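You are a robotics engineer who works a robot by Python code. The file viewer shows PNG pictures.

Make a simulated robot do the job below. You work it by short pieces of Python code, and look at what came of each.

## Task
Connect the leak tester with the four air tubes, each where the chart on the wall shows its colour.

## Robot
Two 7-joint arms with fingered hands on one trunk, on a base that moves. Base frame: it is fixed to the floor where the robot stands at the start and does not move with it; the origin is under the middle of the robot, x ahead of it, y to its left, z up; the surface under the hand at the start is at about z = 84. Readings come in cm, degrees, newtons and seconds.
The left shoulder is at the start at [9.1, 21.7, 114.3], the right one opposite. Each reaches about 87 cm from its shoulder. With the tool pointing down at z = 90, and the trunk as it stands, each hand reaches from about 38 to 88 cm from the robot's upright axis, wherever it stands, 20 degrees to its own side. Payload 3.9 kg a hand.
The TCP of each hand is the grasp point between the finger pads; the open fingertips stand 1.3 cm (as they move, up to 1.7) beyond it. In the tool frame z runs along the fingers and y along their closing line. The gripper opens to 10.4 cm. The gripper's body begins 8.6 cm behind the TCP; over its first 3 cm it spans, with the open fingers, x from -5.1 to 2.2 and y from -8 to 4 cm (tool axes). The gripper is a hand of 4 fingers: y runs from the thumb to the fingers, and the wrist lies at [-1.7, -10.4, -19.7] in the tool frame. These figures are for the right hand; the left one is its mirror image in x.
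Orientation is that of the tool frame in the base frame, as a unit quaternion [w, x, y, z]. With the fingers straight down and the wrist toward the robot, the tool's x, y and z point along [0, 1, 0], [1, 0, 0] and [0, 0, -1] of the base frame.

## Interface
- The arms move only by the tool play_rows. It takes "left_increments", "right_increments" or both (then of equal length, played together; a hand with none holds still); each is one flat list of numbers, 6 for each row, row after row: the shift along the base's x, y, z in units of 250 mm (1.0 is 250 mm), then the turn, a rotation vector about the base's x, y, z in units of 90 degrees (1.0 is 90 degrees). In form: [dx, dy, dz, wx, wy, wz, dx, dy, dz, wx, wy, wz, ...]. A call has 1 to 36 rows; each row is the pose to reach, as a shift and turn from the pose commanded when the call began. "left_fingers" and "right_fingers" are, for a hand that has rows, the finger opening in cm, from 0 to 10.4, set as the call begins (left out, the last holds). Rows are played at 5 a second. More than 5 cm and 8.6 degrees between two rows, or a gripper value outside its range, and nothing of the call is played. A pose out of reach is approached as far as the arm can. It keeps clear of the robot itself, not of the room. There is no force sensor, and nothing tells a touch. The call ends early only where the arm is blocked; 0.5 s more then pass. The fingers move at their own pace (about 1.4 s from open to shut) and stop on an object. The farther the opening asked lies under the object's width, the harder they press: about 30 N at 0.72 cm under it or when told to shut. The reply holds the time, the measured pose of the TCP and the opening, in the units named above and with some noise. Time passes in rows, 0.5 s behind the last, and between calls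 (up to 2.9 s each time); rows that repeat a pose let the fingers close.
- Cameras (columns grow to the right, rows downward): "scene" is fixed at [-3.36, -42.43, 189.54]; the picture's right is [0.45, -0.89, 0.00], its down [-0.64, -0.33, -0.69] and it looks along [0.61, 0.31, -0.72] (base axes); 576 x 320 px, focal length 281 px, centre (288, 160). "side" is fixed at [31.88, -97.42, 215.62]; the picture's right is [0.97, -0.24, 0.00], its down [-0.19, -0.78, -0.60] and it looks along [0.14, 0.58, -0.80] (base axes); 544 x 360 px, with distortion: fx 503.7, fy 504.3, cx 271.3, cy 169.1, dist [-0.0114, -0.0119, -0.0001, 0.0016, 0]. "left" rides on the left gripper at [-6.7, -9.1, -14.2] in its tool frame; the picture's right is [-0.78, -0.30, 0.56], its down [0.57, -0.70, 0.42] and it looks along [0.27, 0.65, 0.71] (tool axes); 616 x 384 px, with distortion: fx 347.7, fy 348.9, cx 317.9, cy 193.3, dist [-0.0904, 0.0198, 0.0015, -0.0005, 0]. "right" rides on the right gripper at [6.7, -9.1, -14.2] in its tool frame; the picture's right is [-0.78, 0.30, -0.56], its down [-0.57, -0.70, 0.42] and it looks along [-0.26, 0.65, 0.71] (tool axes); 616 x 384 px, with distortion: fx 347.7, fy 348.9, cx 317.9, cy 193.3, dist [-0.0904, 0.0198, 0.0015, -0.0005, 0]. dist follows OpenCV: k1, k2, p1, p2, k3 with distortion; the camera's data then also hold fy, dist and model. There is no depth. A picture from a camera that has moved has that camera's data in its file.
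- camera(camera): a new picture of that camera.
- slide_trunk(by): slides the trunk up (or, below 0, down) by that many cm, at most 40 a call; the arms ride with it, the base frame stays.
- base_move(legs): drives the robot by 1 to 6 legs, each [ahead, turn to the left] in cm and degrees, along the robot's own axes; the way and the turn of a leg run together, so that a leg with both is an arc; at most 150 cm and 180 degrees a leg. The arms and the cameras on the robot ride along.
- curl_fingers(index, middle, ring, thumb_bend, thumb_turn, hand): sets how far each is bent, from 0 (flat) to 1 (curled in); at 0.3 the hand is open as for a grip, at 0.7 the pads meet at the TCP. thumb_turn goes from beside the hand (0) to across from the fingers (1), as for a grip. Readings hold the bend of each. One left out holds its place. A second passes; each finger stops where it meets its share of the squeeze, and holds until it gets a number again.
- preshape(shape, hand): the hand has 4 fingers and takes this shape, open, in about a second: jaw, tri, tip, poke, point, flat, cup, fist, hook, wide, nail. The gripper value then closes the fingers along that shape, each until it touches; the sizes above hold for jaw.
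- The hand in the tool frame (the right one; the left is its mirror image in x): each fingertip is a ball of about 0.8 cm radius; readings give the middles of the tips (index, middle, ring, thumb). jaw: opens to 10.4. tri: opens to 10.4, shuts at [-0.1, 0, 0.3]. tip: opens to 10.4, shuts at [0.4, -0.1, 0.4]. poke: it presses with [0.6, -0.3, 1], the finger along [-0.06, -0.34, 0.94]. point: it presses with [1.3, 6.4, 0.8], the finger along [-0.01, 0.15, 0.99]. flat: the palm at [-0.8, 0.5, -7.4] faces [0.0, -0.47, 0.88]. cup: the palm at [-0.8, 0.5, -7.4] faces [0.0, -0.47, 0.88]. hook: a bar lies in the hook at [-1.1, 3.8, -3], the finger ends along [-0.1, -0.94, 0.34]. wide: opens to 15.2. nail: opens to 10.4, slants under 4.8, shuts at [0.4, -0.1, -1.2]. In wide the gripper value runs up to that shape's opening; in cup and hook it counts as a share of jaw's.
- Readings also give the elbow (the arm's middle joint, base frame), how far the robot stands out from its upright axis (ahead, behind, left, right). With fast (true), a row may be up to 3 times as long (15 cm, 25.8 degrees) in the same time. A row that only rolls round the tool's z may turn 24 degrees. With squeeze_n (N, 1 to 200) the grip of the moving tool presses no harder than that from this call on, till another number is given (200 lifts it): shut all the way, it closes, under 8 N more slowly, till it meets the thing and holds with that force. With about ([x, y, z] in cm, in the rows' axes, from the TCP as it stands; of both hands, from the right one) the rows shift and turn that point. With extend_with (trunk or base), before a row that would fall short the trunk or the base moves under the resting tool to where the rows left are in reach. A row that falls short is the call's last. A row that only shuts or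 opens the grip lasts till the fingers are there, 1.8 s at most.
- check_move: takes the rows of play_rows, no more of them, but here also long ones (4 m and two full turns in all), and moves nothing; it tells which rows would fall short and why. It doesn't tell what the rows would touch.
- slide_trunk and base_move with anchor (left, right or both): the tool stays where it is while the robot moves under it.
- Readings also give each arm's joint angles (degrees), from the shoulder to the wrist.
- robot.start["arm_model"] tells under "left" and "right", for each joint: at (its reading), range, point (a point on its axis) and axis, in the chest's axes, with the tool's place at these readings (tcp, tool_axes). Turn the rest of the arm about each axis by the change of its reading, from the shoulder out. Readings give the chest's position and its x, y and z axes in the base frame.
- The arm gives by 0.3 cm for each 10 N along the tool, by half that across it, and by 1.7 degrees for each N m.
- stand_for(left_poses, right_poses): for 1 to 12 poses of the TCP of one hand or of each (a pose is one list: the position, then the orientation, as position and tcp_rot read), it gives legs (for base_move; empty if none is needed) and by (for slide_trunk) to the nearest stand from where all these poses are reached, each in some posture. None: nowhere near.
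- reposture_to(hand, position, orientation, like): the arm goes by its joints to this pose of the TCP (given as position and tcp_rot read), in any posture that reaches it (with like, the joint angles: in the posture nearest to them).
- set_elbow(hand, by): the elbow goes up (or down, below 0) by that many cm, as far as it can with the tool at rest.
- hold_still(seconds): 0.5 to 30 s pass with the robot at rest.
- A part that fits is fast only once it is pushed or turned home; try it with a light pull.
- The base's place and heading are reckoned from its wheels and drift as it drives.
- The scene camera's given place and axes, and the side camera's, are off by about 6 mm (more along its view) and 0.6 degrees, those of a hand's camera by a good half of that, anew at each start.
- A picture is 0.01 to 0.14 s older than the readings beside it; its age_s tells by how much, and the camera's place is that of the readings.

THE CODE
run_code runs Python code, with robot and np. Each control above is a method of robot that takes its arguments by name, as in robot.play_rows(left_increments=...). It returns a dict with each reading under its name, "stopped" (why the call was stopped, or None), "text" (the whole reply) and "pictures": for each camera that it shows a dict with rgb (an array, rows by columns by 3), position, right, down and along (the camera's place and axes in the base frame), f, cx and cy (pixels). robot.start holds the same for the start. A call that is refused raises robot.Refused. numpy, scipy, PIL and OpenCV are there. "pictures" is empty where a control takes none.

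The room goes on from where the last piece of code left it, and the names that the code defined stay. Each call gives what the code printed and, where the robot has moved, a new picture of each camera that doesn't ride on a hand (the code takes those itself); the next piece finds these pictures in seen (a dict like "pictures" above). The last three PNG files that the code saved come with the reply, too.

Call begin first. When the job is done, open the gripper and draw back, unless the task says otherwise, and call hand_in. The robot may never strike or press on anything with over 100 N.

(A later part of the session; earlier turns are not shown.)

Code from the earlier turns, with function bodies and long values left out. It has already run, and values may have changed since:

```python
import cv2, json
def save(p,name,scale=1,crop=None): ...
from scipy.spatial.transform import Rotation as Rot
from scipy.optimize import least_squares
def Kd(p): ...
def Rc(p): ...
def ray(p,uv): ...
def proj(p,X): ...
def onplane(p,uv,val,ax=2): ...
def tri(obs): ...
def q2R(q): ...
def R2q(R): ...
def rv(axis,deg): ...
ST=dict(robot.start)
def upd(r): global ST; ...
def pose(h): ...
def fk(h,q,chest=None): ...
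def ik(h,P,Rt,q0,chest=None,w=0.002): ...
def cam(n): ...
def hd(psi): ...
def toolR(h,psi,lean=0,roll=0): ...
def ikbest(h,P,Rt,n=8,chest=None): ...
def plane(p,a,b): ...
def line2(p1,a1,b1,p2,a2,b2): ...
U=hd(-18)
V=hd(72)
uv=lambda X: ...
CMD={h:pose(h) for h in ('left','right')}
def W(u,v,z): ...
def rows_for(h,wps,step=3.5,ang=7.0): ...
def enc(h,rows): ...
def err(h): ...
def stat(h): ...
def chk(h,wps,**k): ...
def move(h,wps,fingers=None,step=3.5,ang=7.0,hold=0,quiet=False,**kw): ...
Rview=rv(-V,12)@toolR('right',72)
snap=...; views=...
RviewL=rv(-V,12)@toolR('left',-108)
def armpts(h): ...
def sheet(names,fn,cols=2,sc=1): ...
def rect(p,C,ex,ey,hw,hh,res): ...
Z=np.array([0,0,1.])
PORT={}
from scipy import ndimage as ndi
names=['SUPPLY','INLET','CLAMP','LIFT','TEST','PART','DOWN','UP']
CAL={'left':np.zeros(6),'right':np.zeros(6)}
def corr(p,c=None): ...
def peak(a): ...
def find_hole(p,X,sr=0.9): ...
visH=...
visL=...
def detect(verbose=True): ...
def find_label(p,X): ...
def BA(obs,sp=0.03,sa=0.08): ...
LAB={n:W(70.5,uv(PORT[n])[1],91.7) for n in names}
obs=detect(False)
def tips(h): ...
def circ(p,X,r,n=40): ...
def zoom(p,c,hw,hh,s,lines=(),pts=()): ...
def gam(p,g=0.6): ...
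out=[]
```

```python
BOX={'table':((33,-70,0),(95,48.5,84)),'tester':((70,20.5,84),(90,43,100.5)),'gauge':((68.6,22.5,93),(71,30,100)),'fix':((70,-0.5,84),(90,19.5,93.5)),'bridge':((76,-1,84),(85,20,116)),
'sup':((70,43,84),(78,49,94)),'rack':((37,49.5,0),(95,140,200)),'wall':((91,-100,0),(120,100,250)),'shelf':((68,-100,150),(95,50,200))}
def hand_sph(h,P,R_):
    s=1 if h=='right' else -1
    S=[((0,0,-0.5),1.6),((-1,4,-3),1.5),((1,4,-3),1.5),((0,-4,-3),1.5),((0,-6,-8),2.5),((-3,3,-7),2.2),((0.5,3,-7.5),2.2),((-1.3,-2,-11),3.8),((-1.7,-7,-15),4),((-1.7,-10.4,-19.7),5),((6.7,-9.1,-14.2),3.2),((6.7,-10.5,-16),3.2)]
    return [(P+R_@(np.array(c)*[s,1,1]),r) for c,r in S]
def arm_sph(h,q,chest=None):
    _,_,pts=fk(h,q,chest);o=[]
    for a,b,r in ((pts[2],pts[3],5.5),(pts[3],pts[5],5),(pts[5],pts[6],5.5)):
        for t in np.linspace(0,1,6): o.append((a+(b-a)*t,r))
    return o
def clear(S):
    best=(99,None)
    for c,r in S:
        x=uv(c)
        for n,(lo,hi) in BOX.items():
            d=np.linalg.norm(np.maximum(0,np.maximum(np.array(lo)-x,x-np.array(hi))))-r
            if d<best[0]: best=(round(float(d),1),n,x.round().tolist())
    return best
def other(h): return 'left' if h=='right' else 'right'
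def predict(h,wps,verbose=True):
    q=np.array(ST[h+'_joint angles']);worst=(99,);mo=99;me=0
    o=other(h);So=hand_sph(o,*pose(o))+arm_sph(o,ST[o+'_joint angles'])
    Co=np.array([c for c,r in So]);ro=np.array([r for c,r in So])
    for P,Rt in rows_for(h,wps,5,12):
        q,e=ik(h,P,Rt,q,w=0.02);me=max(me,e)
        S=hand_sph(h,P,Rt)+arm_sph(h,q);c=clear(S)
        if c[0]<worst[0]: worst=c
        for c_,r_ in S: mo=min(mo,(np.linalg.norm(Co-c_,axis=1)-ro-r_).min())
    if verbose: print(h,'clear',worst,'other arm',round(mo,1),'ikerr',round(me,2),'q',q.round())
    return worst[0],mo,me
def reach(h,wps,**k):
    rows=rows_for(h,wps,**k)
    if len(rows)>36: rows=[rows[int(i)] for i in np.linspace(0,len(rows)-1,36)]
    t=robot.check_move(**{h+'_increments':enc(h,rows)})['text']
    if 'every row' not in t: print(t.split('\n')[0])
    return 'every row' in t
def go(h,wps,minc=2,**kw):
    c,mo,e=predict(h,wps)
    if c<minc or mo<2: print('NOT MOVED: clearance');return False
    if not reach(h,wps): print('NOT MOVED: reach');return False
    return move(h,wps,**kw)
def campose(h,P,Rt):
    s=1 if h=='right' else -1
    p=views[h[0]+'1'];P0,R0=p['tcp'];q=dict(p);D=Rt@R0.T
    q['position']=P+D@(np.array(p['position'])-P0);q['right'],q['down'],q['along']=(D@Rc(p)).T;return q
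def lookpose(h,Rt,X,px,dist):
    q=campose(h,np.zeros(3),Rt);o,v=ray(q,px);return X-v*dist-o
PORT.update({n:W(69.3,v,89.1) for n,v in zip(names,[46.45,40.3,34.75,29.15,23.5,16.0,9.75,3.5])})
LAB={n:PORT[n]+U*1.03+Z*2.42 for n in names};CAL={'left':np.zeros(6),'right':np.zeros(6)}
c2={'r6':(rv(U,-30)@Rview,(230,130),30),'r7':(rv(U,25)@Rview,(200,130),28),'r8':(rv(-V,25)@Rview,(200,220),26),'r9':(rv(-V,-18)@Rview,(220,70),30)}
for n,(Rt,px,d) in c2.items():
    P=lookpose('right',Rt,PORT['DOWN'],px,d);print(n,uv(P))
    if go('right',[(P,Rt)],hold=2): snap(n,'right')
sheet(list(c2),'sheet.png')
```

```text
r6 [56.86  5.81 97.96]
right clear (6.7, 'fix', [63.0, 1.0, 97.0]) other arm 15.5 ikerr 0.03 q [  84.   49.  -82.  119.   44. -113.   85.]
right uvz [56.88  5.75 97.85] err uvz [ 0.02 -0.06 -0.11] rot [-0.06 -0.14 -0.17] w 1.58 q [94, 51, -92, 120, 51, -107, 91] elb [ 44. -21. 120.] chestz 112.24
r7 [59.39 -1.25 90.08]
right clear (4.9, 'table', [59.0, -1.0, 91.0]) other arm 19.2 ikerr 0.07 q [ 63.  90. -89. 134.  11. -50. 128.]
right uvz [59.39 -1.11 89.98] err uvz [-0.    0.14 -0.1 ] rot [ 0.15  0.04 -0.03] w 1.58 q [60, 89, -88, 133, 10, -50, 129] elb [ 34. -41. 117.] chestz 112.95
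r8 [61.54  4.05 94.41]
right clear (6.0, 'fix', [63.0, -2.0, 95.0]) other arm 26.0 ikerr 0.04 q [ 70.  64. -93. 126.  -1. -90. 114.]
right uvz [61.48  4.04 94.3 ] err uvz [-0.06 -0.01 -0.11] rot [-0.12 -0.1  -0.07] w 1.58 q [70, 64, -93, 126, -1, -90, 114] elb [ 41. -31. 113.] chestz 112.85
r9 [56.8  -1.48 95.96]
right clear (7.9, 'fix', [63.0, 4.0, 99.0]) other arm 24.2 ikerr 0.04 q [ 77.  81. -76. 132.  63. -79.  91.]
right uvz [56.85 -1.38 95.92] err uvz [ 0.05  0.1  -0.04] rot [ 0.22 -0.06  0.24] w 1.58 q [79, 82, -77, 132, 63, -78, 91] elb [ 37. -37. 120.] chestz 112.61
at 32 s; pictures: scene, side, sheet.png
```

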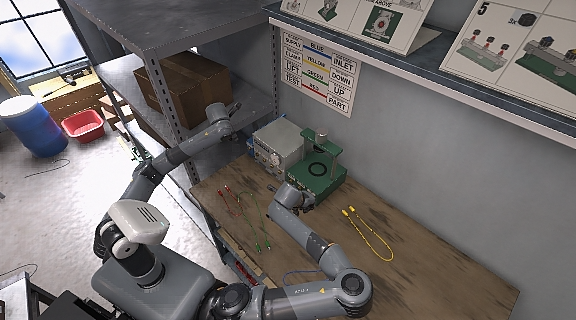

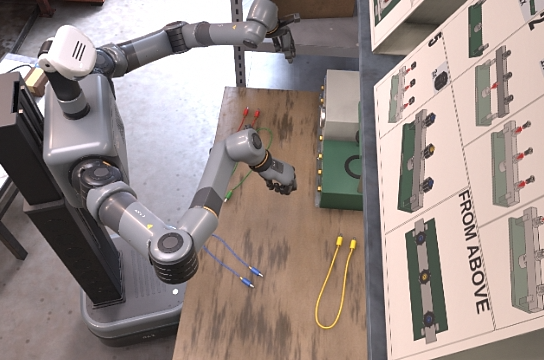

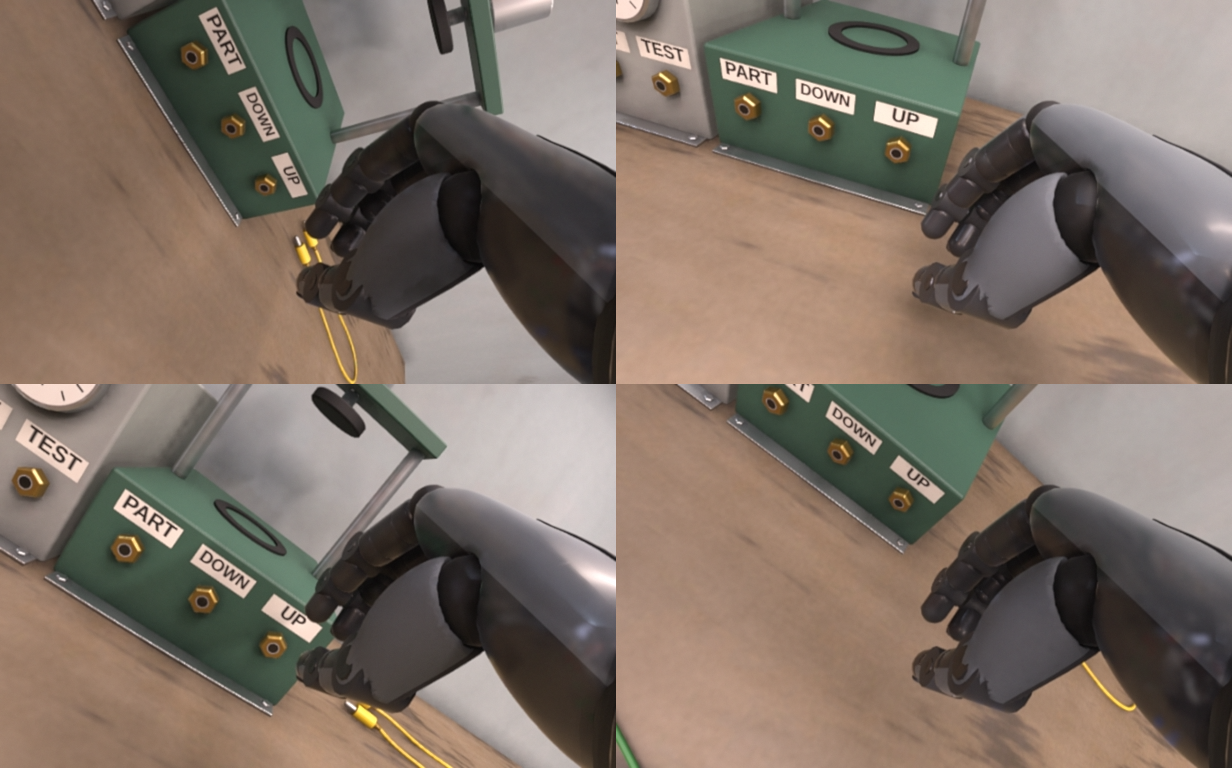

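```python
go('right',[(W(60,-22,100),toolR('right',72))],hold=2);snap('rb','right')
c3={'l6':(rv(U,25)@RviewL,(400,130),30),'l7':(rv(U,-25)@RviewL,(420,130),28),'l8':(rv(-V,25)@RviewL,(420,220),26),'l9':(rv(-V,-18)@RviewL,(400,70),30),'l10':(rv(Z,-30)@RviewL,(430,150),27)}
for n,(Rt,px,d) in c3.items():
    P=lookpose('left',Rt,PORT['PART'],px,d);print(n,uv(P))
    wp=[(P,Rt)]
    if n=='l6': wp=[(W(57,30,105),rv(Z,35)@RviewL)]+wp
    if go('left',wp,hold=2): snap(n,'left')
sheet(list(c3)+['rb'],'sheet.png')
```

```text
right clear (9.5, 'fix', [62.0, -5.0, 99.0]) other arm 27.6 ikerr 0.02 q [ 75. 118. -78. 135.  70. -56.  65.]
right uvz [ 60.   -22.03  99.91] err uvz [ 0.   -0.03 -0.09] rot [-0.    0.    0.18] w 1.58 q [71, 118, -75, 135, 70, -55, 65] elb [ 22. -45. 124.] chestz 112.61
l6 [56.54 20.49 97.03]
left clear (4.4, 'rack', [53.0, 43.0, 113.0]) other arm 20.1 ikerr 0.01 q [ 74.  46. -75. 116.  29. -85.  60.]
left uvz [56.46 20.45 97.08] err uvz [-0.08 -0.04  0.05] rot [ 0.16 -0.15  0.1 ] w 1.54 q [75, 46, -76, 116, 29, -84, 61] elb [ 22.  44. 112.] chestz 113.26
l7 [58.76 25.82 89.86]
left clear (4.7, 'table', [59.0, 26.0, 90.0]) other arm 22.5 ikerr 0.03 q [ 51.  61. -62. 109.  46. -34.  66.]
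left uvz [58.66 25.81 89.78] err uvz [-0.1  -0.01 -0.08] rot [ 0.01 -0.    0.02] w 1.54 q [51, 61, -62, 109, 46, -34, 66] elb [ 12.  49. 107.] chestz 113.02
l8 [61.3  20.74 93.6 ]
left clear (4.5, 'gauge', [63.0, 22.0, 98.0]) other arm 26.9 ikerr 0.08 q [ 44.  45. -61. 109. -10. -50.  78.]
left uvz [61.14 20.7  93.63] err uvz [-0.16 -0.04  0.03] rot [ 0.12 -0.14  0.01] w 1.54 q [44, 45, -61, 109, -10, -50, 78] elb [15. 45. 99.] chestz 112.86
l9 [55.96 26.23 95.41]
left clear (4.9, 'gauge', [62.0, 23.0, 99.0]) other arm 26.8 ikerr 0.06 q [ 64.  52. -56. 108.  59. -77.  49.]
left uvz [55.84 26.19 95.42] err uvz [-0.12 -0.04  0.01] rot [-0.08  0.15 -0.25] w 1.54 q [66, 54, -58, 108, 61, -75, 49] elb [ 18.  47. 110.] chestz 112.81
l10 [65.86 27.51 94.62]
left clear (-1.5, 'gauge', [69.0, 27.0, 98.0]) other arm 31.2 ikerr 0.08 q [ 64.  47. -53.  87.  76. -49.  -0.]
NOT MOVED: clearance
at 44 s; pictures: scene, side, sheet.png
```

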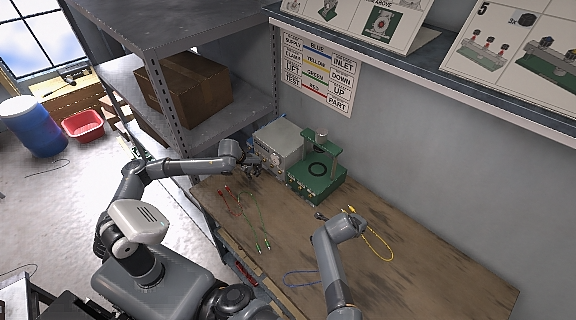

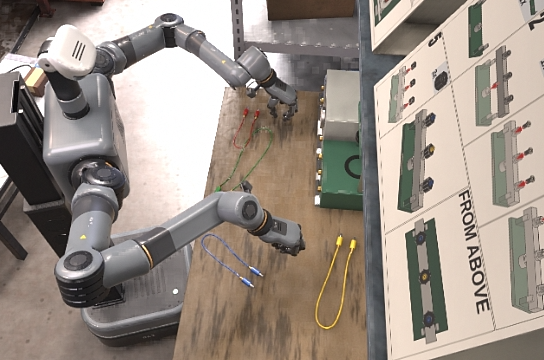

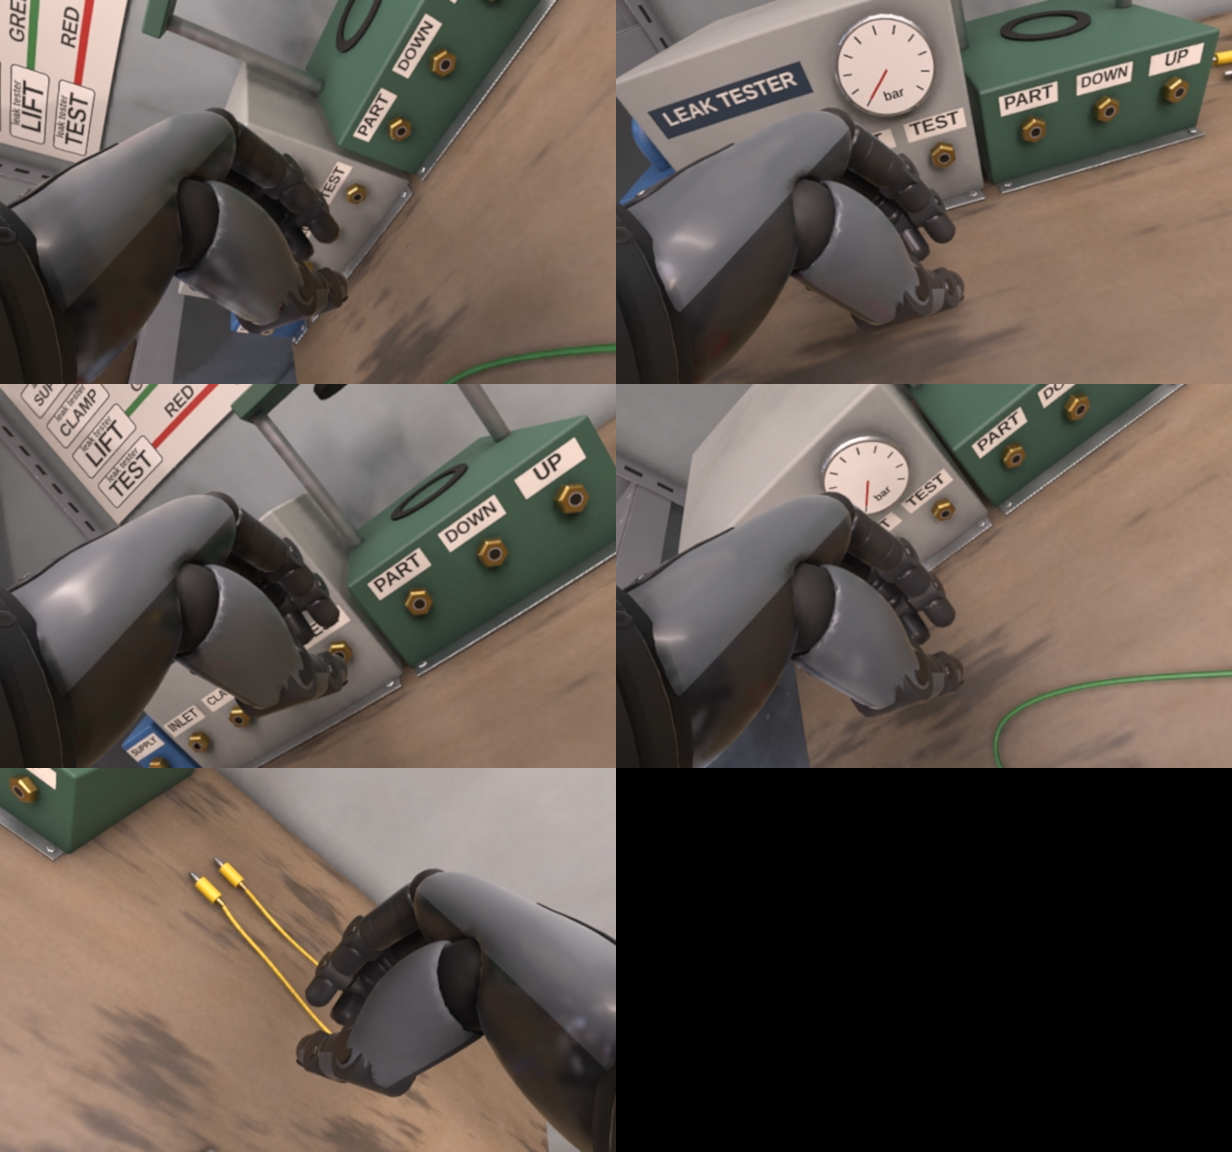

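```python
visH.update({'r6':'PART DOWN UP','r7':'TEST PART DOWN UP','r8':'TEST PART DOWN UP','r9':'PART DOWN UP','rb':'UP','l6':'TEST PART DOWN','l7':'TEST PART DOWN UP','l8':'CLAMP INLET PART DOWN UP','l9':'TEST PART DOWN','l1':'SUPPLY INLET CLAMP LIFT TEST PART DOWN'})
visL.update({'r6':'PART DOWN UP','r7':'TEST PART DOWN UP','r8':'TEST PART DOWN','r9':'DOWN UP','l6':'PART DOWN','l7':'TEST PART DOWN UP','l8':'SUPPLY INLET PART DOWN UP','l9':'TEST PART'})
visL.pop('l0');visL.pop('r0')
def prune(obs):
    from collections import Counter
    c=Counter(o[1] for o in obs);return [o for o in obs if c[o[1]]>1]
obs=prune(detect(False));print(len(obs));BA(obs)
obs=prune(detect(False));print(len(obs));BA(obs)
```

```text
110
rms px 0.0771247505170521
{'l1': [0.0, 0.001, -0.005, 0.02, 0.017, 0.056], 'l2': [0.023, -0.024, -0.011, 0.106, 0.127, -0.036], 'l3': [-0.01, 0.012, 0.012, -0.027, -0.032, 0.026], 'l4': [0.007, 0.002, -0.001, -0.006, 0.021, 0.006], 'l6': [-0.024, -0.014, 0.017, 0.046, -0.099, -0.037], 'l7': [-0.018, 0.004, 0.011, -0.022, -0.073, -0.008], 'l8': [0.052, 0.01, -0.048, -0.061, 0.18, 0.012], 'l9': [-0.02, 0.008, 0.011, -0.043, -0.088, -0.017], 'r1': [0.019, -0.016, -0.015, 0.075, 0.048, 0.003], 'r2': [-0.013, -0.015, -0.009, 0.052, -0.044, -0.002], 'r3': [-0.029, 0.01, -0.034, -0.0, -0.155, -0.041], 'r4': [0.019, -0.01, 0.03, -0.01, 0.139, -0.01], 'r5': [-0.014, 0.018, 0.041, -0.073, -0.01, -0.01], 'r6': [0.032, 0.011, -0.014, -0.041, 0.137, -0.004], 'r7': [0.05, -0.009, -0.016, 0.051, 0.067, 0.031], 'r8': [-0.048, -0.006, 0.037, -0.017, -0.057, 0.048], 'r9': [-0.016, 0.037, -0.006, -0.12, -0.072, -0.041], 'rb': [-0.002, -0.013, -0.008, 0.056, -0.03, 0.034]}
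{'left': array([-0.04,  0.08, -0.61,  0.02, -0.05,  0.03]), 'right': array([-0.33,  0.38, -0.39, -0.2 ,  0.08,  0.17])} [0.07 0.07 0.05 0.13 0.11 0.09 0.07 0.07 0.06 0.12 0.12 0.09]
SUPPLY [69.03 46.38 89.14] [70.2  46.54 91.47]
INLET [69.03 40.23 89.08] [70.05 40.22 91.5 ]
CLAMP [68.96 34.62 89.09] [70.   34.61 91.48]
LIFT [68.9  29.01 89.1 ] [69.94 29.   91.51]
TEST [68.84 23.41 89.09] [69.87 23.39 91.51]
PART [68.78 16.   89.09] [69.79 15.98 91.49]
DOWN [68.71  9.79 89.08] [69.73  9.78 91.48]
UP [68.62  3.6  89.09] [69.65  3.58 91.49]
111
rms px 0.07973707234614323
{'l1': [-0.002, -0.001, -0.009, 0.023, 0.01, 0.058], 'l2': [0.02, -0.022, -0.012, 0.098, 0.115, -0.035], 'l3': [-0.013, 0.003, 0.019, -0.001, -0.045, 0.015], 'l4': [0.005, 0.016, -0.002, -0.039, 0.018, 0.02], 'l6': [-0.018, -0.012, 0.019, 0.04, -0.071, -0.031], 'l7': [-0.019, -0.0, 0.009, -0.007, -0.073, -0.012], 'l8': [0.058, 0.008, -0.045, -0.06, 0.188, 0.006], 'l9': [-0.018, 0.008, 0.011, -0.043, -0.079, -0.017], 'r1': [0.021, -0.015, -0.015, 0.07, 0.052, 0.003], 'r2': [-0.014, -0.014, -0.009, 0.051, -0.049, -0.003], 'r3': [-0.033, 0.007, -0.031, 0.006, -0.167, -0.039], 'r4': [0.02, -0.013, 0.033, -0.005, 0.146, -0.015], 'r5': [-0.015, 0.022, 0.038, -0.082, -0.013, -0.016], 'r6': [0.034, 0.008, -0.017, -0.029, 0.143, 0.004], 'r7': [0.05, -0.004, -0.015, 0.037, 0.064, 0.028], 'r8': [-0.05, -0.006, 0.035, -0.013, -0.064, 0.045], 'r9': [-0.016, 0.037, -0.007, -0.119, -0.072, -0.039], 'rb': [0.001, -0.013, -0.006, 0.053, -0.016, 0.04]}
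{'left': array([-0.08,  0.11, -0.61,  0.03, -0.05,  0.02]), 'right': array([-0.36,  0.36, -0.41, -0.2 ,  0.12,  0.17])} [0.06 0.06 0.05 0.13 0.11 0.08 0.07 0.07 0.05 0.12 0.12 0.08]
SUPPLY [69.08 46.47 89.09] [70.12 46.49 91.49]
INLET [69.04 40.3  89.07] [70.08 40.31 91.48]
CLAMP [68.98 34.68 89.08] [70.04 34.68 91.45]
LIFT [68.91 29.06 89.09] [69.95 29.04 91.5 ]
TEST [68.86 23.46 89.08] [69.89 23.44 91.5 ]
PART [68.79 16.04 89.08] [69.81 16.02 91.49]
DOWN [68.72  9.83 89.07] [69.75  9.81 91.48]
UP [68.64  3.62 89.08] [69.67  3.61 91.49]
at 44 s; pictures: none, as the robot has not moved
```

```python
PSI=-18.6;U=hd(PSI);V=hd(PSI+90)
for n in names: print(n,uv(PORT[n]))
y1=np.array([69.06,-34.29,84.8]);print(uv(y1))
Rt=toolR('right',75)
go('right',[(y1+V*(-8)-U*4+Z*6,Rt)],hold=2);snap('ry1','right')
go('right',[(y1+V*(-3)+U*2+Z*8,rv(-V,-15)@Rt)],hold=2);snap('ry2','right')
out=[]
for k in ['rb','ry1','ry2']:
    p=corr(views[k]);out.append(rect(p,y1+U*2+Z*0.05,-V,-U,6,5,0.02))
save(np.hstack(out),'a.png');sheet(['ry1','ry2'],'sheet.png')
```

```text
SUPPLY [68.59 47.19 89.09]
INLET [68.62 41.02 89.07]
CLAMP [68.61 35.4  89.08]
LIFT [68.6  29.78 89.09]
TEST [68.61 24.18 89.08]
PART [68.62 16.76 89.08]
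DOWN [68.61 10.54 89.07]
UP [68.6   4.34 89.08]
[ 76.39 -10.47  84.8 ]
right clear (5.7, 'table', [72.0, -18.0, 91.0]) other arm 28.1 ikerr 0.02 q [ 66.  91. -80. 107.  61. -48.  63.]
right uvz [ 72.53 -18.33  90.73] err uvz [ 0.14  0.14 -0.07] rot [ 0.03  0.25 -0.11] w 1.58 q [68, 91, -82, 106, 61, -48, 63] elb [ 34. -40. 118.] chestz 112.82
right clear (3.9, 'bridge', [73.0, -7.0, 109.0]) other arm 28.9 ikerr 0.1 q [ 77.  67. -78.  73.  84. -65.  40.]
right uvz [ 78.5  -13.42  92.76] err uvz [ 0.11  0.05 -0.04] rot [-0.04  0.23 -0.24] w 1.58 q [78, 66, -79, 72, 85, -66, 40] elb [ 41. -31. 117.] chestz 112.82
at 47 s; pictures: scene, side, a.png, sheet.png
```

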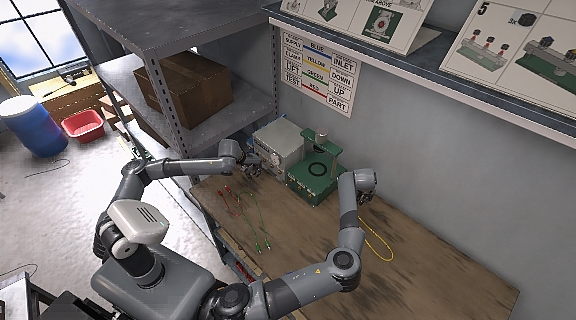

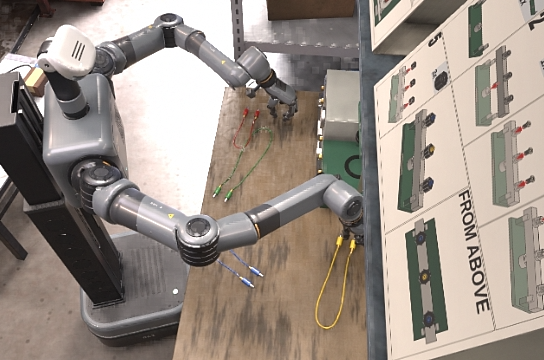

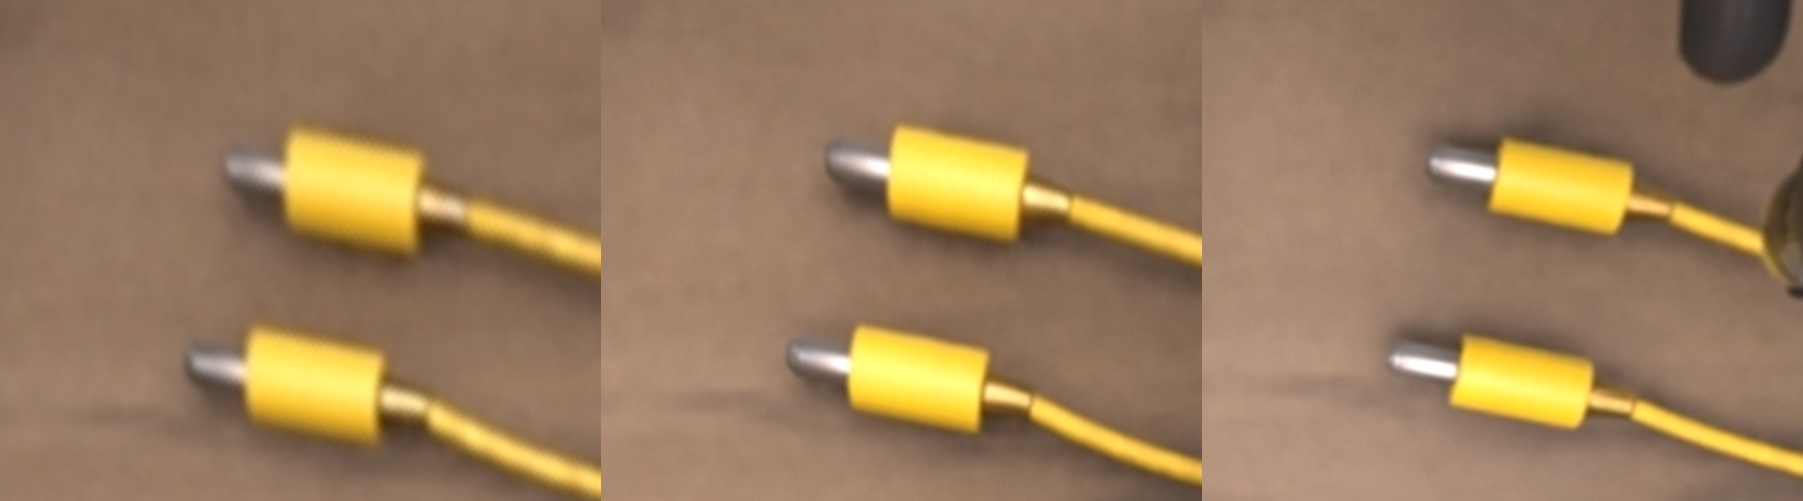

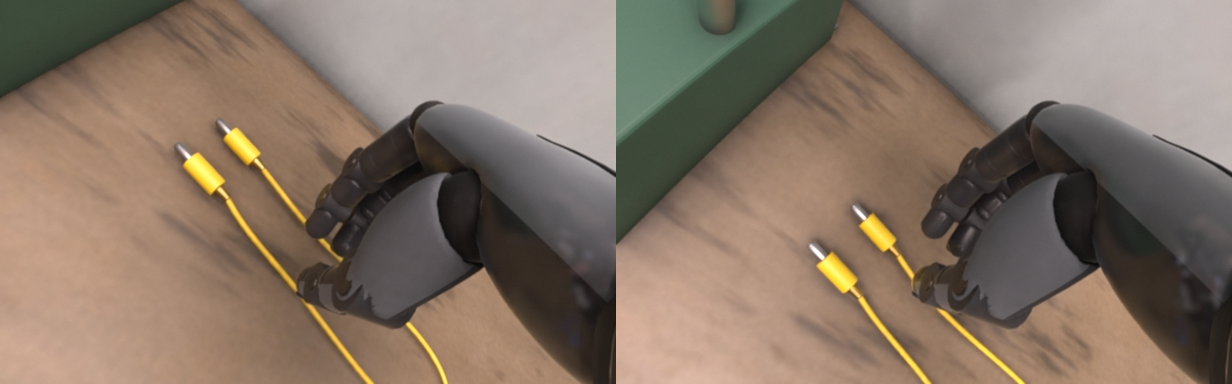

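```python
def score(rgb,col):
    r,g,b=[rgb[...,i].astype(np.float32) for i in range(3)]
    return {'y':(r+g)/2-b,'b':b-r,'r':r-g,'g':g-r}[col]
PL=dict(rb=0.7,lb=2.6,rn=0.33,ln=1.4)
def basis(a):
    e1=np.cross(a,Z);e1/=np.linalg.norm(e1);return e1,np.cross(a,e1)
TT=np.linspace(0,2*np.pi,48,endpoint=False)
def ring(C,a,s,r):
    e1,e2=basis(a);return C+a*s+r*(np.cos(TT)[:,None]*e1+np.sin(TT)[:,None]*e2)
def hull(p,X):
    q=proj(p,X);return q[cv2.convexHull(q.astype(np.float32),returnPoints=False)[:,0]]
def body_hull(p,C,a,pl=None):
    pl=pl or PL;return hull(p,np.vstack([ring(C,a,-pl['lb']/2,pl['rb']),ring(C,a,pl['lb']/2,pl['rb'])]))
def nose_hull(p,C,a,pl=None):
    pl=pl or PL;h=pl['lb']/2
    return hull(p,np.vstack([ring(C,a,h,pl['rn']),ring(C,a,h+pl['ln']-0.25,pl['rn']),ring(C,a,h+pl['ln'],pl['rn']*0.6)]))
def sdist(H,Q):
    E=np.roll(H,-1,0)-H;Ln=np.linalg.norm(E,axis=1);k=Ln>1e-6;E=E[k]/Ln[k,None];H=H[k]
    N=np.c_[E[:,1],-E[:,0]];N*=np.sign(((H-H.mean(0))*N).sum(1))[:,None]
    return ((Q[:,None,:]-H[None])*N[None]).sum(2).max(1)
def samp(H,ds=1.5):
    Hc=np.vstack([H,H[:1]]);s=np.r_[0,np.cumsum(np.linalg.norm(np.diff(Hc,axis=0),axis=1))]
    t=np.arange(0,s[-1],ds);f=lambda t:np.c_[np.interp(t%s[-1],s,Hc[:,0]),np.interp(t%s[-1],s,Hc[:,1])]
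    Q=f(t);T=f(t+0.7)-f(t-0.7);T/=np.linalg.norm(T,axis=1)[:,None];N=np.c_[T[:,1],-T[:,0]]
    return Q,N*np.sign(((Q-H.mean(0))*N).sum(1))[:,None]
def edges(p,H,col,w=3,thr=8):
    S=score(p['rgb'],col);Q,N=samp(H);t=np.arange(-w-1,w+1.01,0.25);out=[]
    for q,n in zip(Q,N):
        X=q+t[:,None]*n
        if X.min()<0 or X[:,0].max()>S.shape[1]-1 or X[:,1].max()>S.shape[0]-1: continue
        s=ndi.map_coordinates(S,[X[:,1],X[:,0]],order=1);g=-ndi.gaussian_filter1d(s,3,order=1,mode='nearest')*4
        k=peak(g[4:-4])
        if k is not None and g[4:-4].max()>thr: out.append(q+n*(k*0.25-w))
    return np.array(out).reshape(-1,2)
def dirv(psi,el=0): return hd(psi)*np.cos(np.radians(el))+Z*np.sin(np.radians(el))
def fit_plug(ks,col,C,psi,el=0,zfix=None,size=False,its=(4,3,2,2),verbose=True):
    ps=[corr(views[k]) for k in ks];x=np.r_[C,psi,el,PL['rb'],PL['lb']]
    for w in its:
        pl=dict(PL,rb=x[5],lb=x[6]);E=[edges(p,body_hull(p,x[:3],dirv(x[3],x[4]),pl),col,w) for p in ps]
        def f(x):
            pl=dict(PL,rb=x[5],lb=x[6])
            r=[sdist(body_hull(p,x[:3],dirv(x[3],x[4]),pl),e) for p,e in zip(ps,E) if len(e)]
            pr=[(x[5]-PL['rb'])*(1 if size else 1000),(x[6]-PL['lb'])*(1 if size else 1000)]
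            if zfix is not None: pr+=[(x[2]-zfix)*1000,x[4]*100]
            return np.r_[np.concatenate(r),pr]
        s=least_squares(f,x,loss='soft_l1',f_scale=0.3,x_scale=[1,1,1,30,30,1,1]);x=s.x
    if verbose: print(col,'uvz',uv(x[:3]),'psi %.1f el %.1f'%(x[3],x[4]),x[5:],'n',[len(e) for e in E],'med',round(float(np.median(np.abs(s.fun))),2))
    return x[:3],x[3],x[4]
def showplug(k,C,a,s=6,hw=50,hh=45,g=1.0,extra=(),c=None):
    p=corr(views[k]);cl=lambda H:np.vstack([H,H[:1]])
    return zoom(gam(p,g),proj(p,C+a*0.7) if c is None else c,hw,hh,s,[(cl(body_hull(p,C,a)),(255,0,255)),(cl(nose_hull(p,C,a)),(0,255,255))]+list(extra))
def findplugs(k,col,thr,z=84.8):
    p=corr(views[k]);S=score(p['rgb'],col);out=[]
    m=cv2.morphologyEx((S>thr).astype(np.uint8),cv2.MORPH_OPEN,cv2.getStructuringElement(cv2.MORPH_ELLIPSE,(9,9)))
    lab,n=ndi.label(m)
    for i in range(1,n+1):
        c=np.array(ndi.center_of_mass(lab==i))[::-1];X=onplane(p,c,z);out.append(X);print(k,col,c,(lab==i).sum(),uv(X))
    return out
ys=findplugs('ry1','y',110);out=[]
for X in ys:
    C,psi,el=fit_plug(['rb','ry1','ry2'],'y',X,PSI+80,size=True)
    out.append(np.hstack([showplug(k,C,dirv(psi,el)) for k in ['rb','ry1','ry2']]))
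save(np.vstack(out),'a.png')
```

```text
ry1 y [241.47 145.74] 630 [ 79.77 -11.57  84.8 ]
ry1 y [203.41 172.85] 808 [ 75.84 -10.78  84.8 ]
y uvz [ 79.62 -11.59  84.95] psi 60.4 el 0.3 [0.66 2.52] n [47, 71, 72] med 0.17
y uvz [ 75.72 -10.82  84.96] psi 60.4 el 1.0 [0.67 2.51] n [51, 80, 78] med 0.17
at 47 s; pictures: a.png
```

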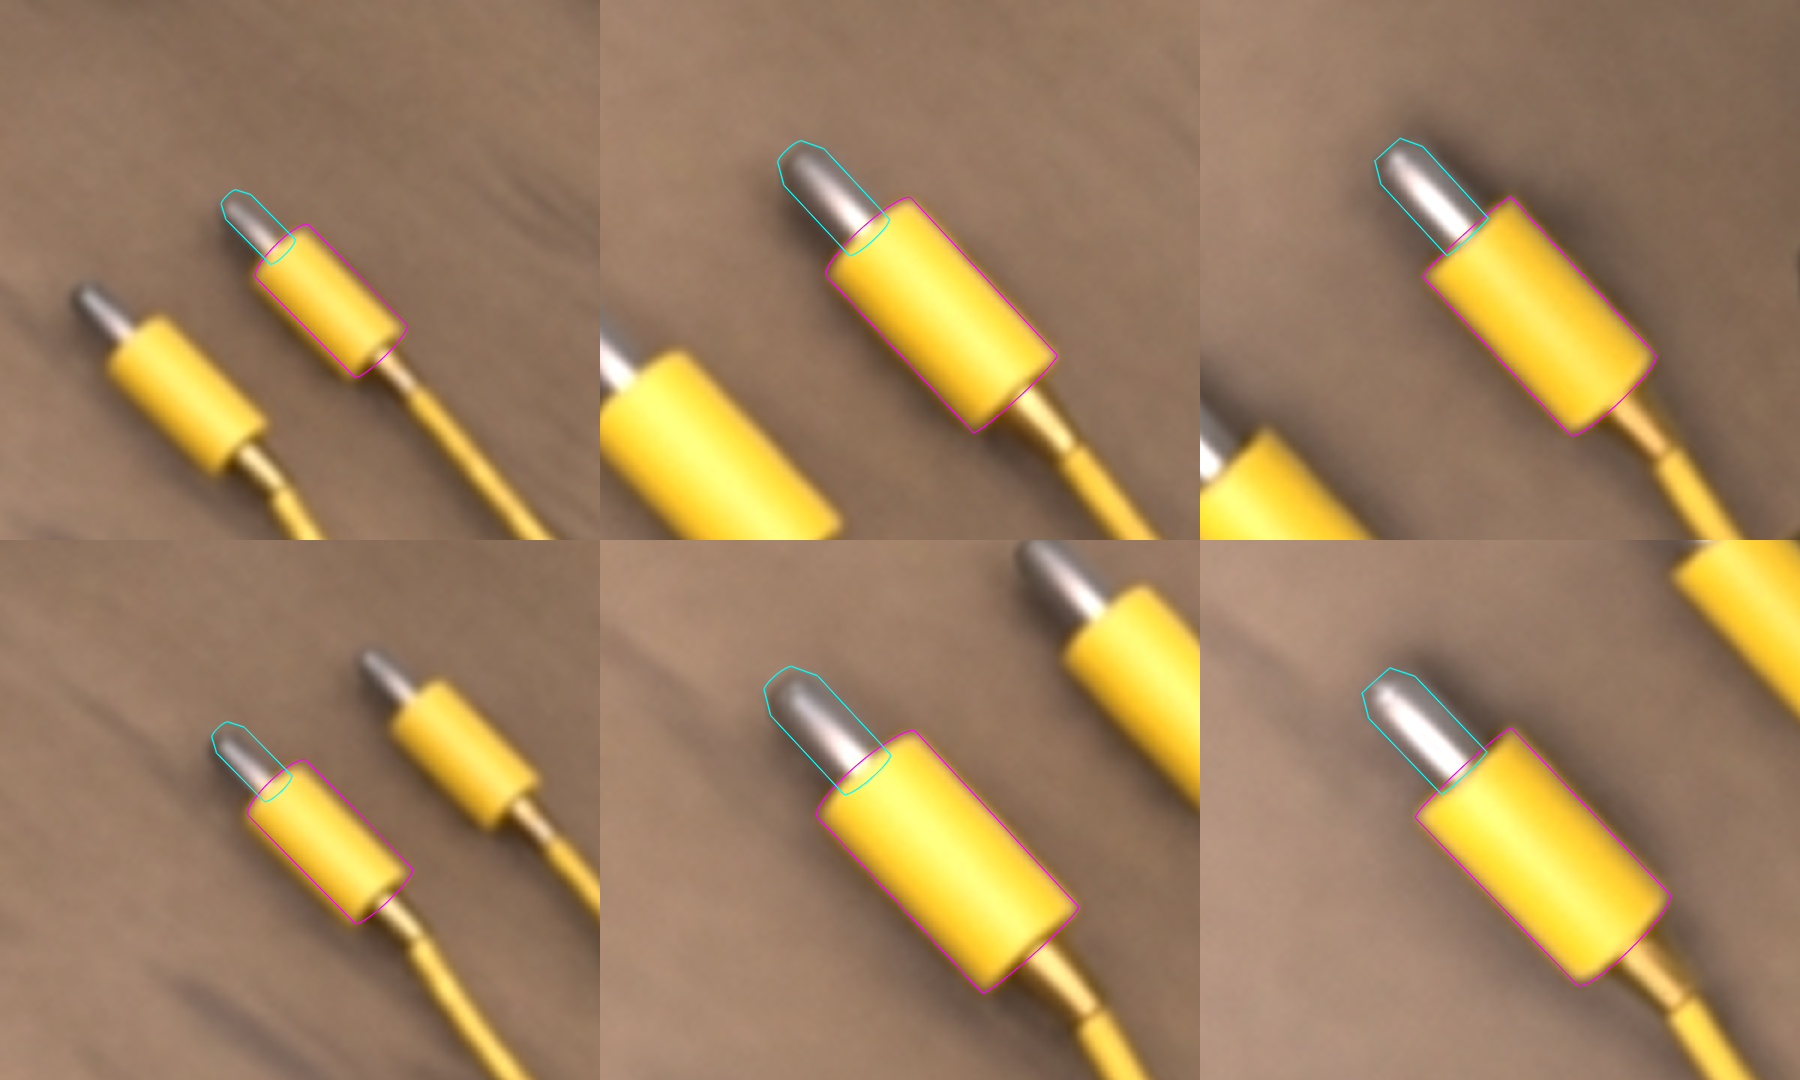

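```python
PL.update(rb=0.68,lb=2.55,ln=1.35)
Rt=toolR('right',90,-20,0)
P=lookpose('right',Rt,np.array([41.5,-39,85]),(200,250),32);print(uv(P))
go('right',[(W(70,-20,100),CMD['right'][1]),(P,Rt)],hold=2);snap('rbl','right')
Rt=toolR('left',-60,10,25)
P=lookpose('left',Rt,W(45,30,85),(450,290),34);print(uv(P))
go('left',[(P,Rt)],hold=2);snap('lr','left')
sheet(['rbl','lr'],'sheet.png',cols=1,sc=2)
```

```text
[ 47.7  -23.63 100.53]
right clear (7.2, 'bridge', [70.0, -10.0, 111.0]) other arm 28.3 ikerr 5.59 q [ 29. 147. -30. 144. 102. -42.  34.]
right hand would fall short: row 10, 11 (row 10: joint 4 at its end (1 is at the shoulder); short by 1.8 cm and 2.0 degrees; another posture of the arm reaches the last pose; with extend_with the robot looks for a place from which the rows are in reach)
NOT MOVED: reach
[ 44.54  38.4  101.13]
left clear (2.1, 'rack', [45.0, 45.0, 106.0]) other arm 31.8 ikerr 0.02 q [ 60.  79. -44. 117.  86. -90.  87.]
left uvz [ 44.28  38.41 101.19] err uvz [-0.26  0.01  0.06] rot [-0.19  0.07  0.22] w 1.54 q [56, 77, -40, 118, 84, -92, 87] elb [  7.  52. 115.] chestz 113.97
at 50 s; pictures: scene, side, sheet.png
```

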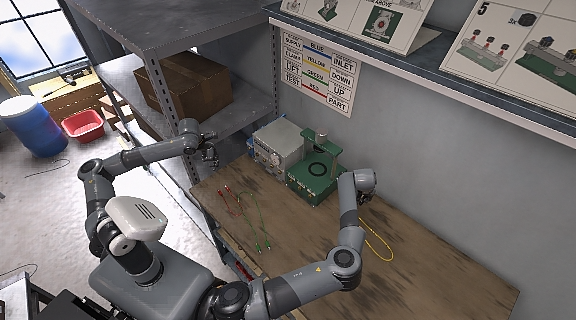

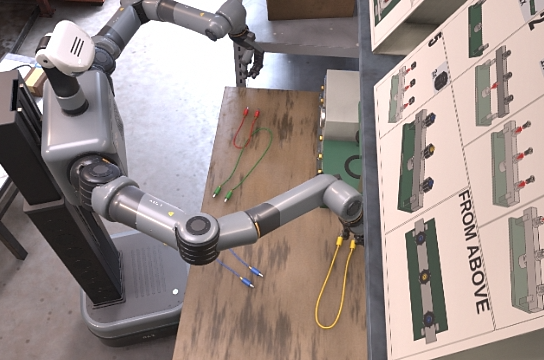

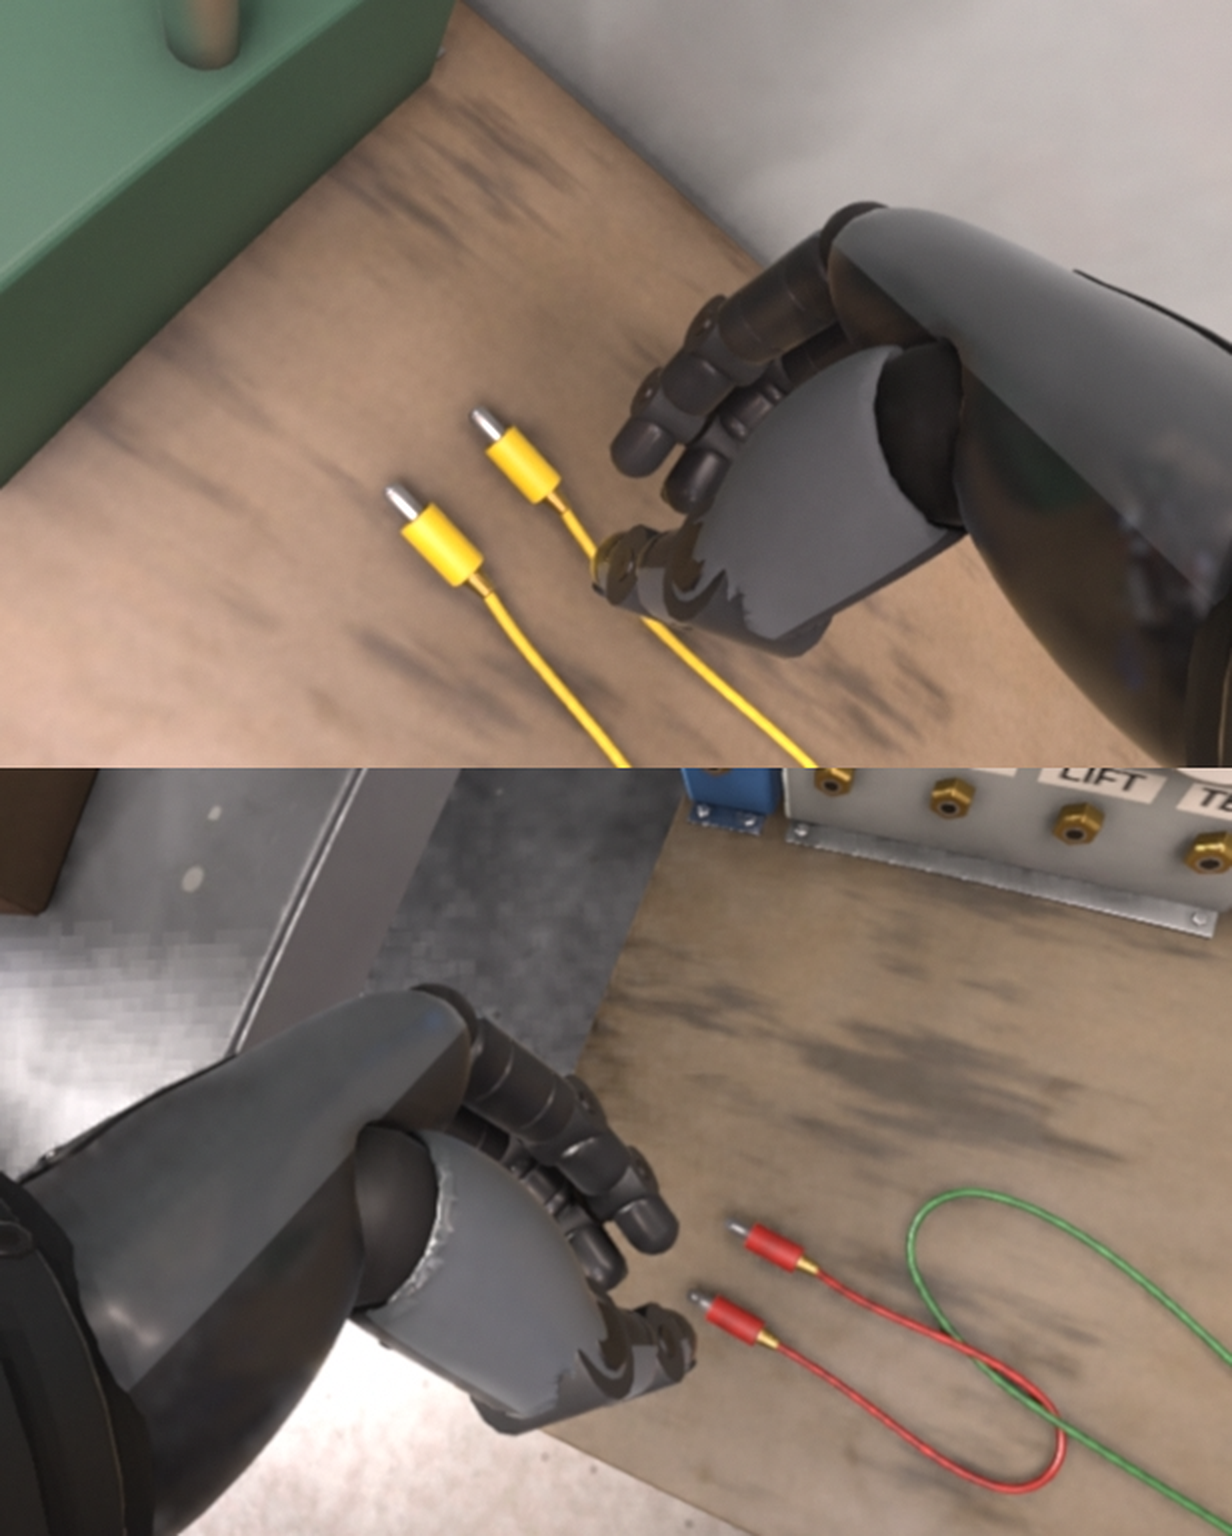

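```python
save(zoom(views['lr'],(500,305),55,40,14),'a.png')
PLUG={}
for i,X in enumerate(findplugs('lr','r',90,84.92)):
    PLUG['r%d'%i]=fit_plug(['lr'],'r',X,62,zfix=84.92)
for i,X in enumerate(ys): PLUG['y%d'%i]=fit_plug(['rb','ry1','ry2'],'y',X,60)
# gauge and tester top
g1=tri([(corr(views['l2']),(946/2,130/2)),(corr(views['l3']),(1168/2,116/2)),(corr(views['l1']),(873/2,367/2))]);print('gauge centre',uv(g1[0]),g1[1])
g1=tri([(corr(views['l3']),(540/2,181/2)),(corr(views['l4']),(860/2,72/2))]);print('top corner',uv(g1[0]),g1[1])
save(rect(corr(views['l7']),W(68.6,30,95),-V,-Z,16,8,0.04),'b.png')
```

```text
lr r [386.38 239.53] 299 [46.76 36.64 84.92]
lr r [366.25 275.62] 290 [42.81 37.26 84.92]
r uvz [46.77 36.64 84.92] psi 63.1 el -0.0 [0.68 2.55] n [55] med 0.29
r uvz [42.81 37.2  84.92] psi 63.7 el 0.0 [0.68 2.55] n [55] med 0.34
y uvz [ 79.63 -11.6   84.93] psi 60.8 el 0.6 [0.68 2.55] n [48, 73, 73] med 0.31
y uvz [ 75.73 -10.82  84.94] psi 60.5 el 1.9 [0.68 2.55] n [52, 82, 80] med 0.3
gauge centre [68.87 26.34 96.51] [0.03, 0.04, 0.04]
top corner [ 69.85  43.86 100.89] [0.07, 0.07]
at 50 s; pictures: a.png, b.png
```

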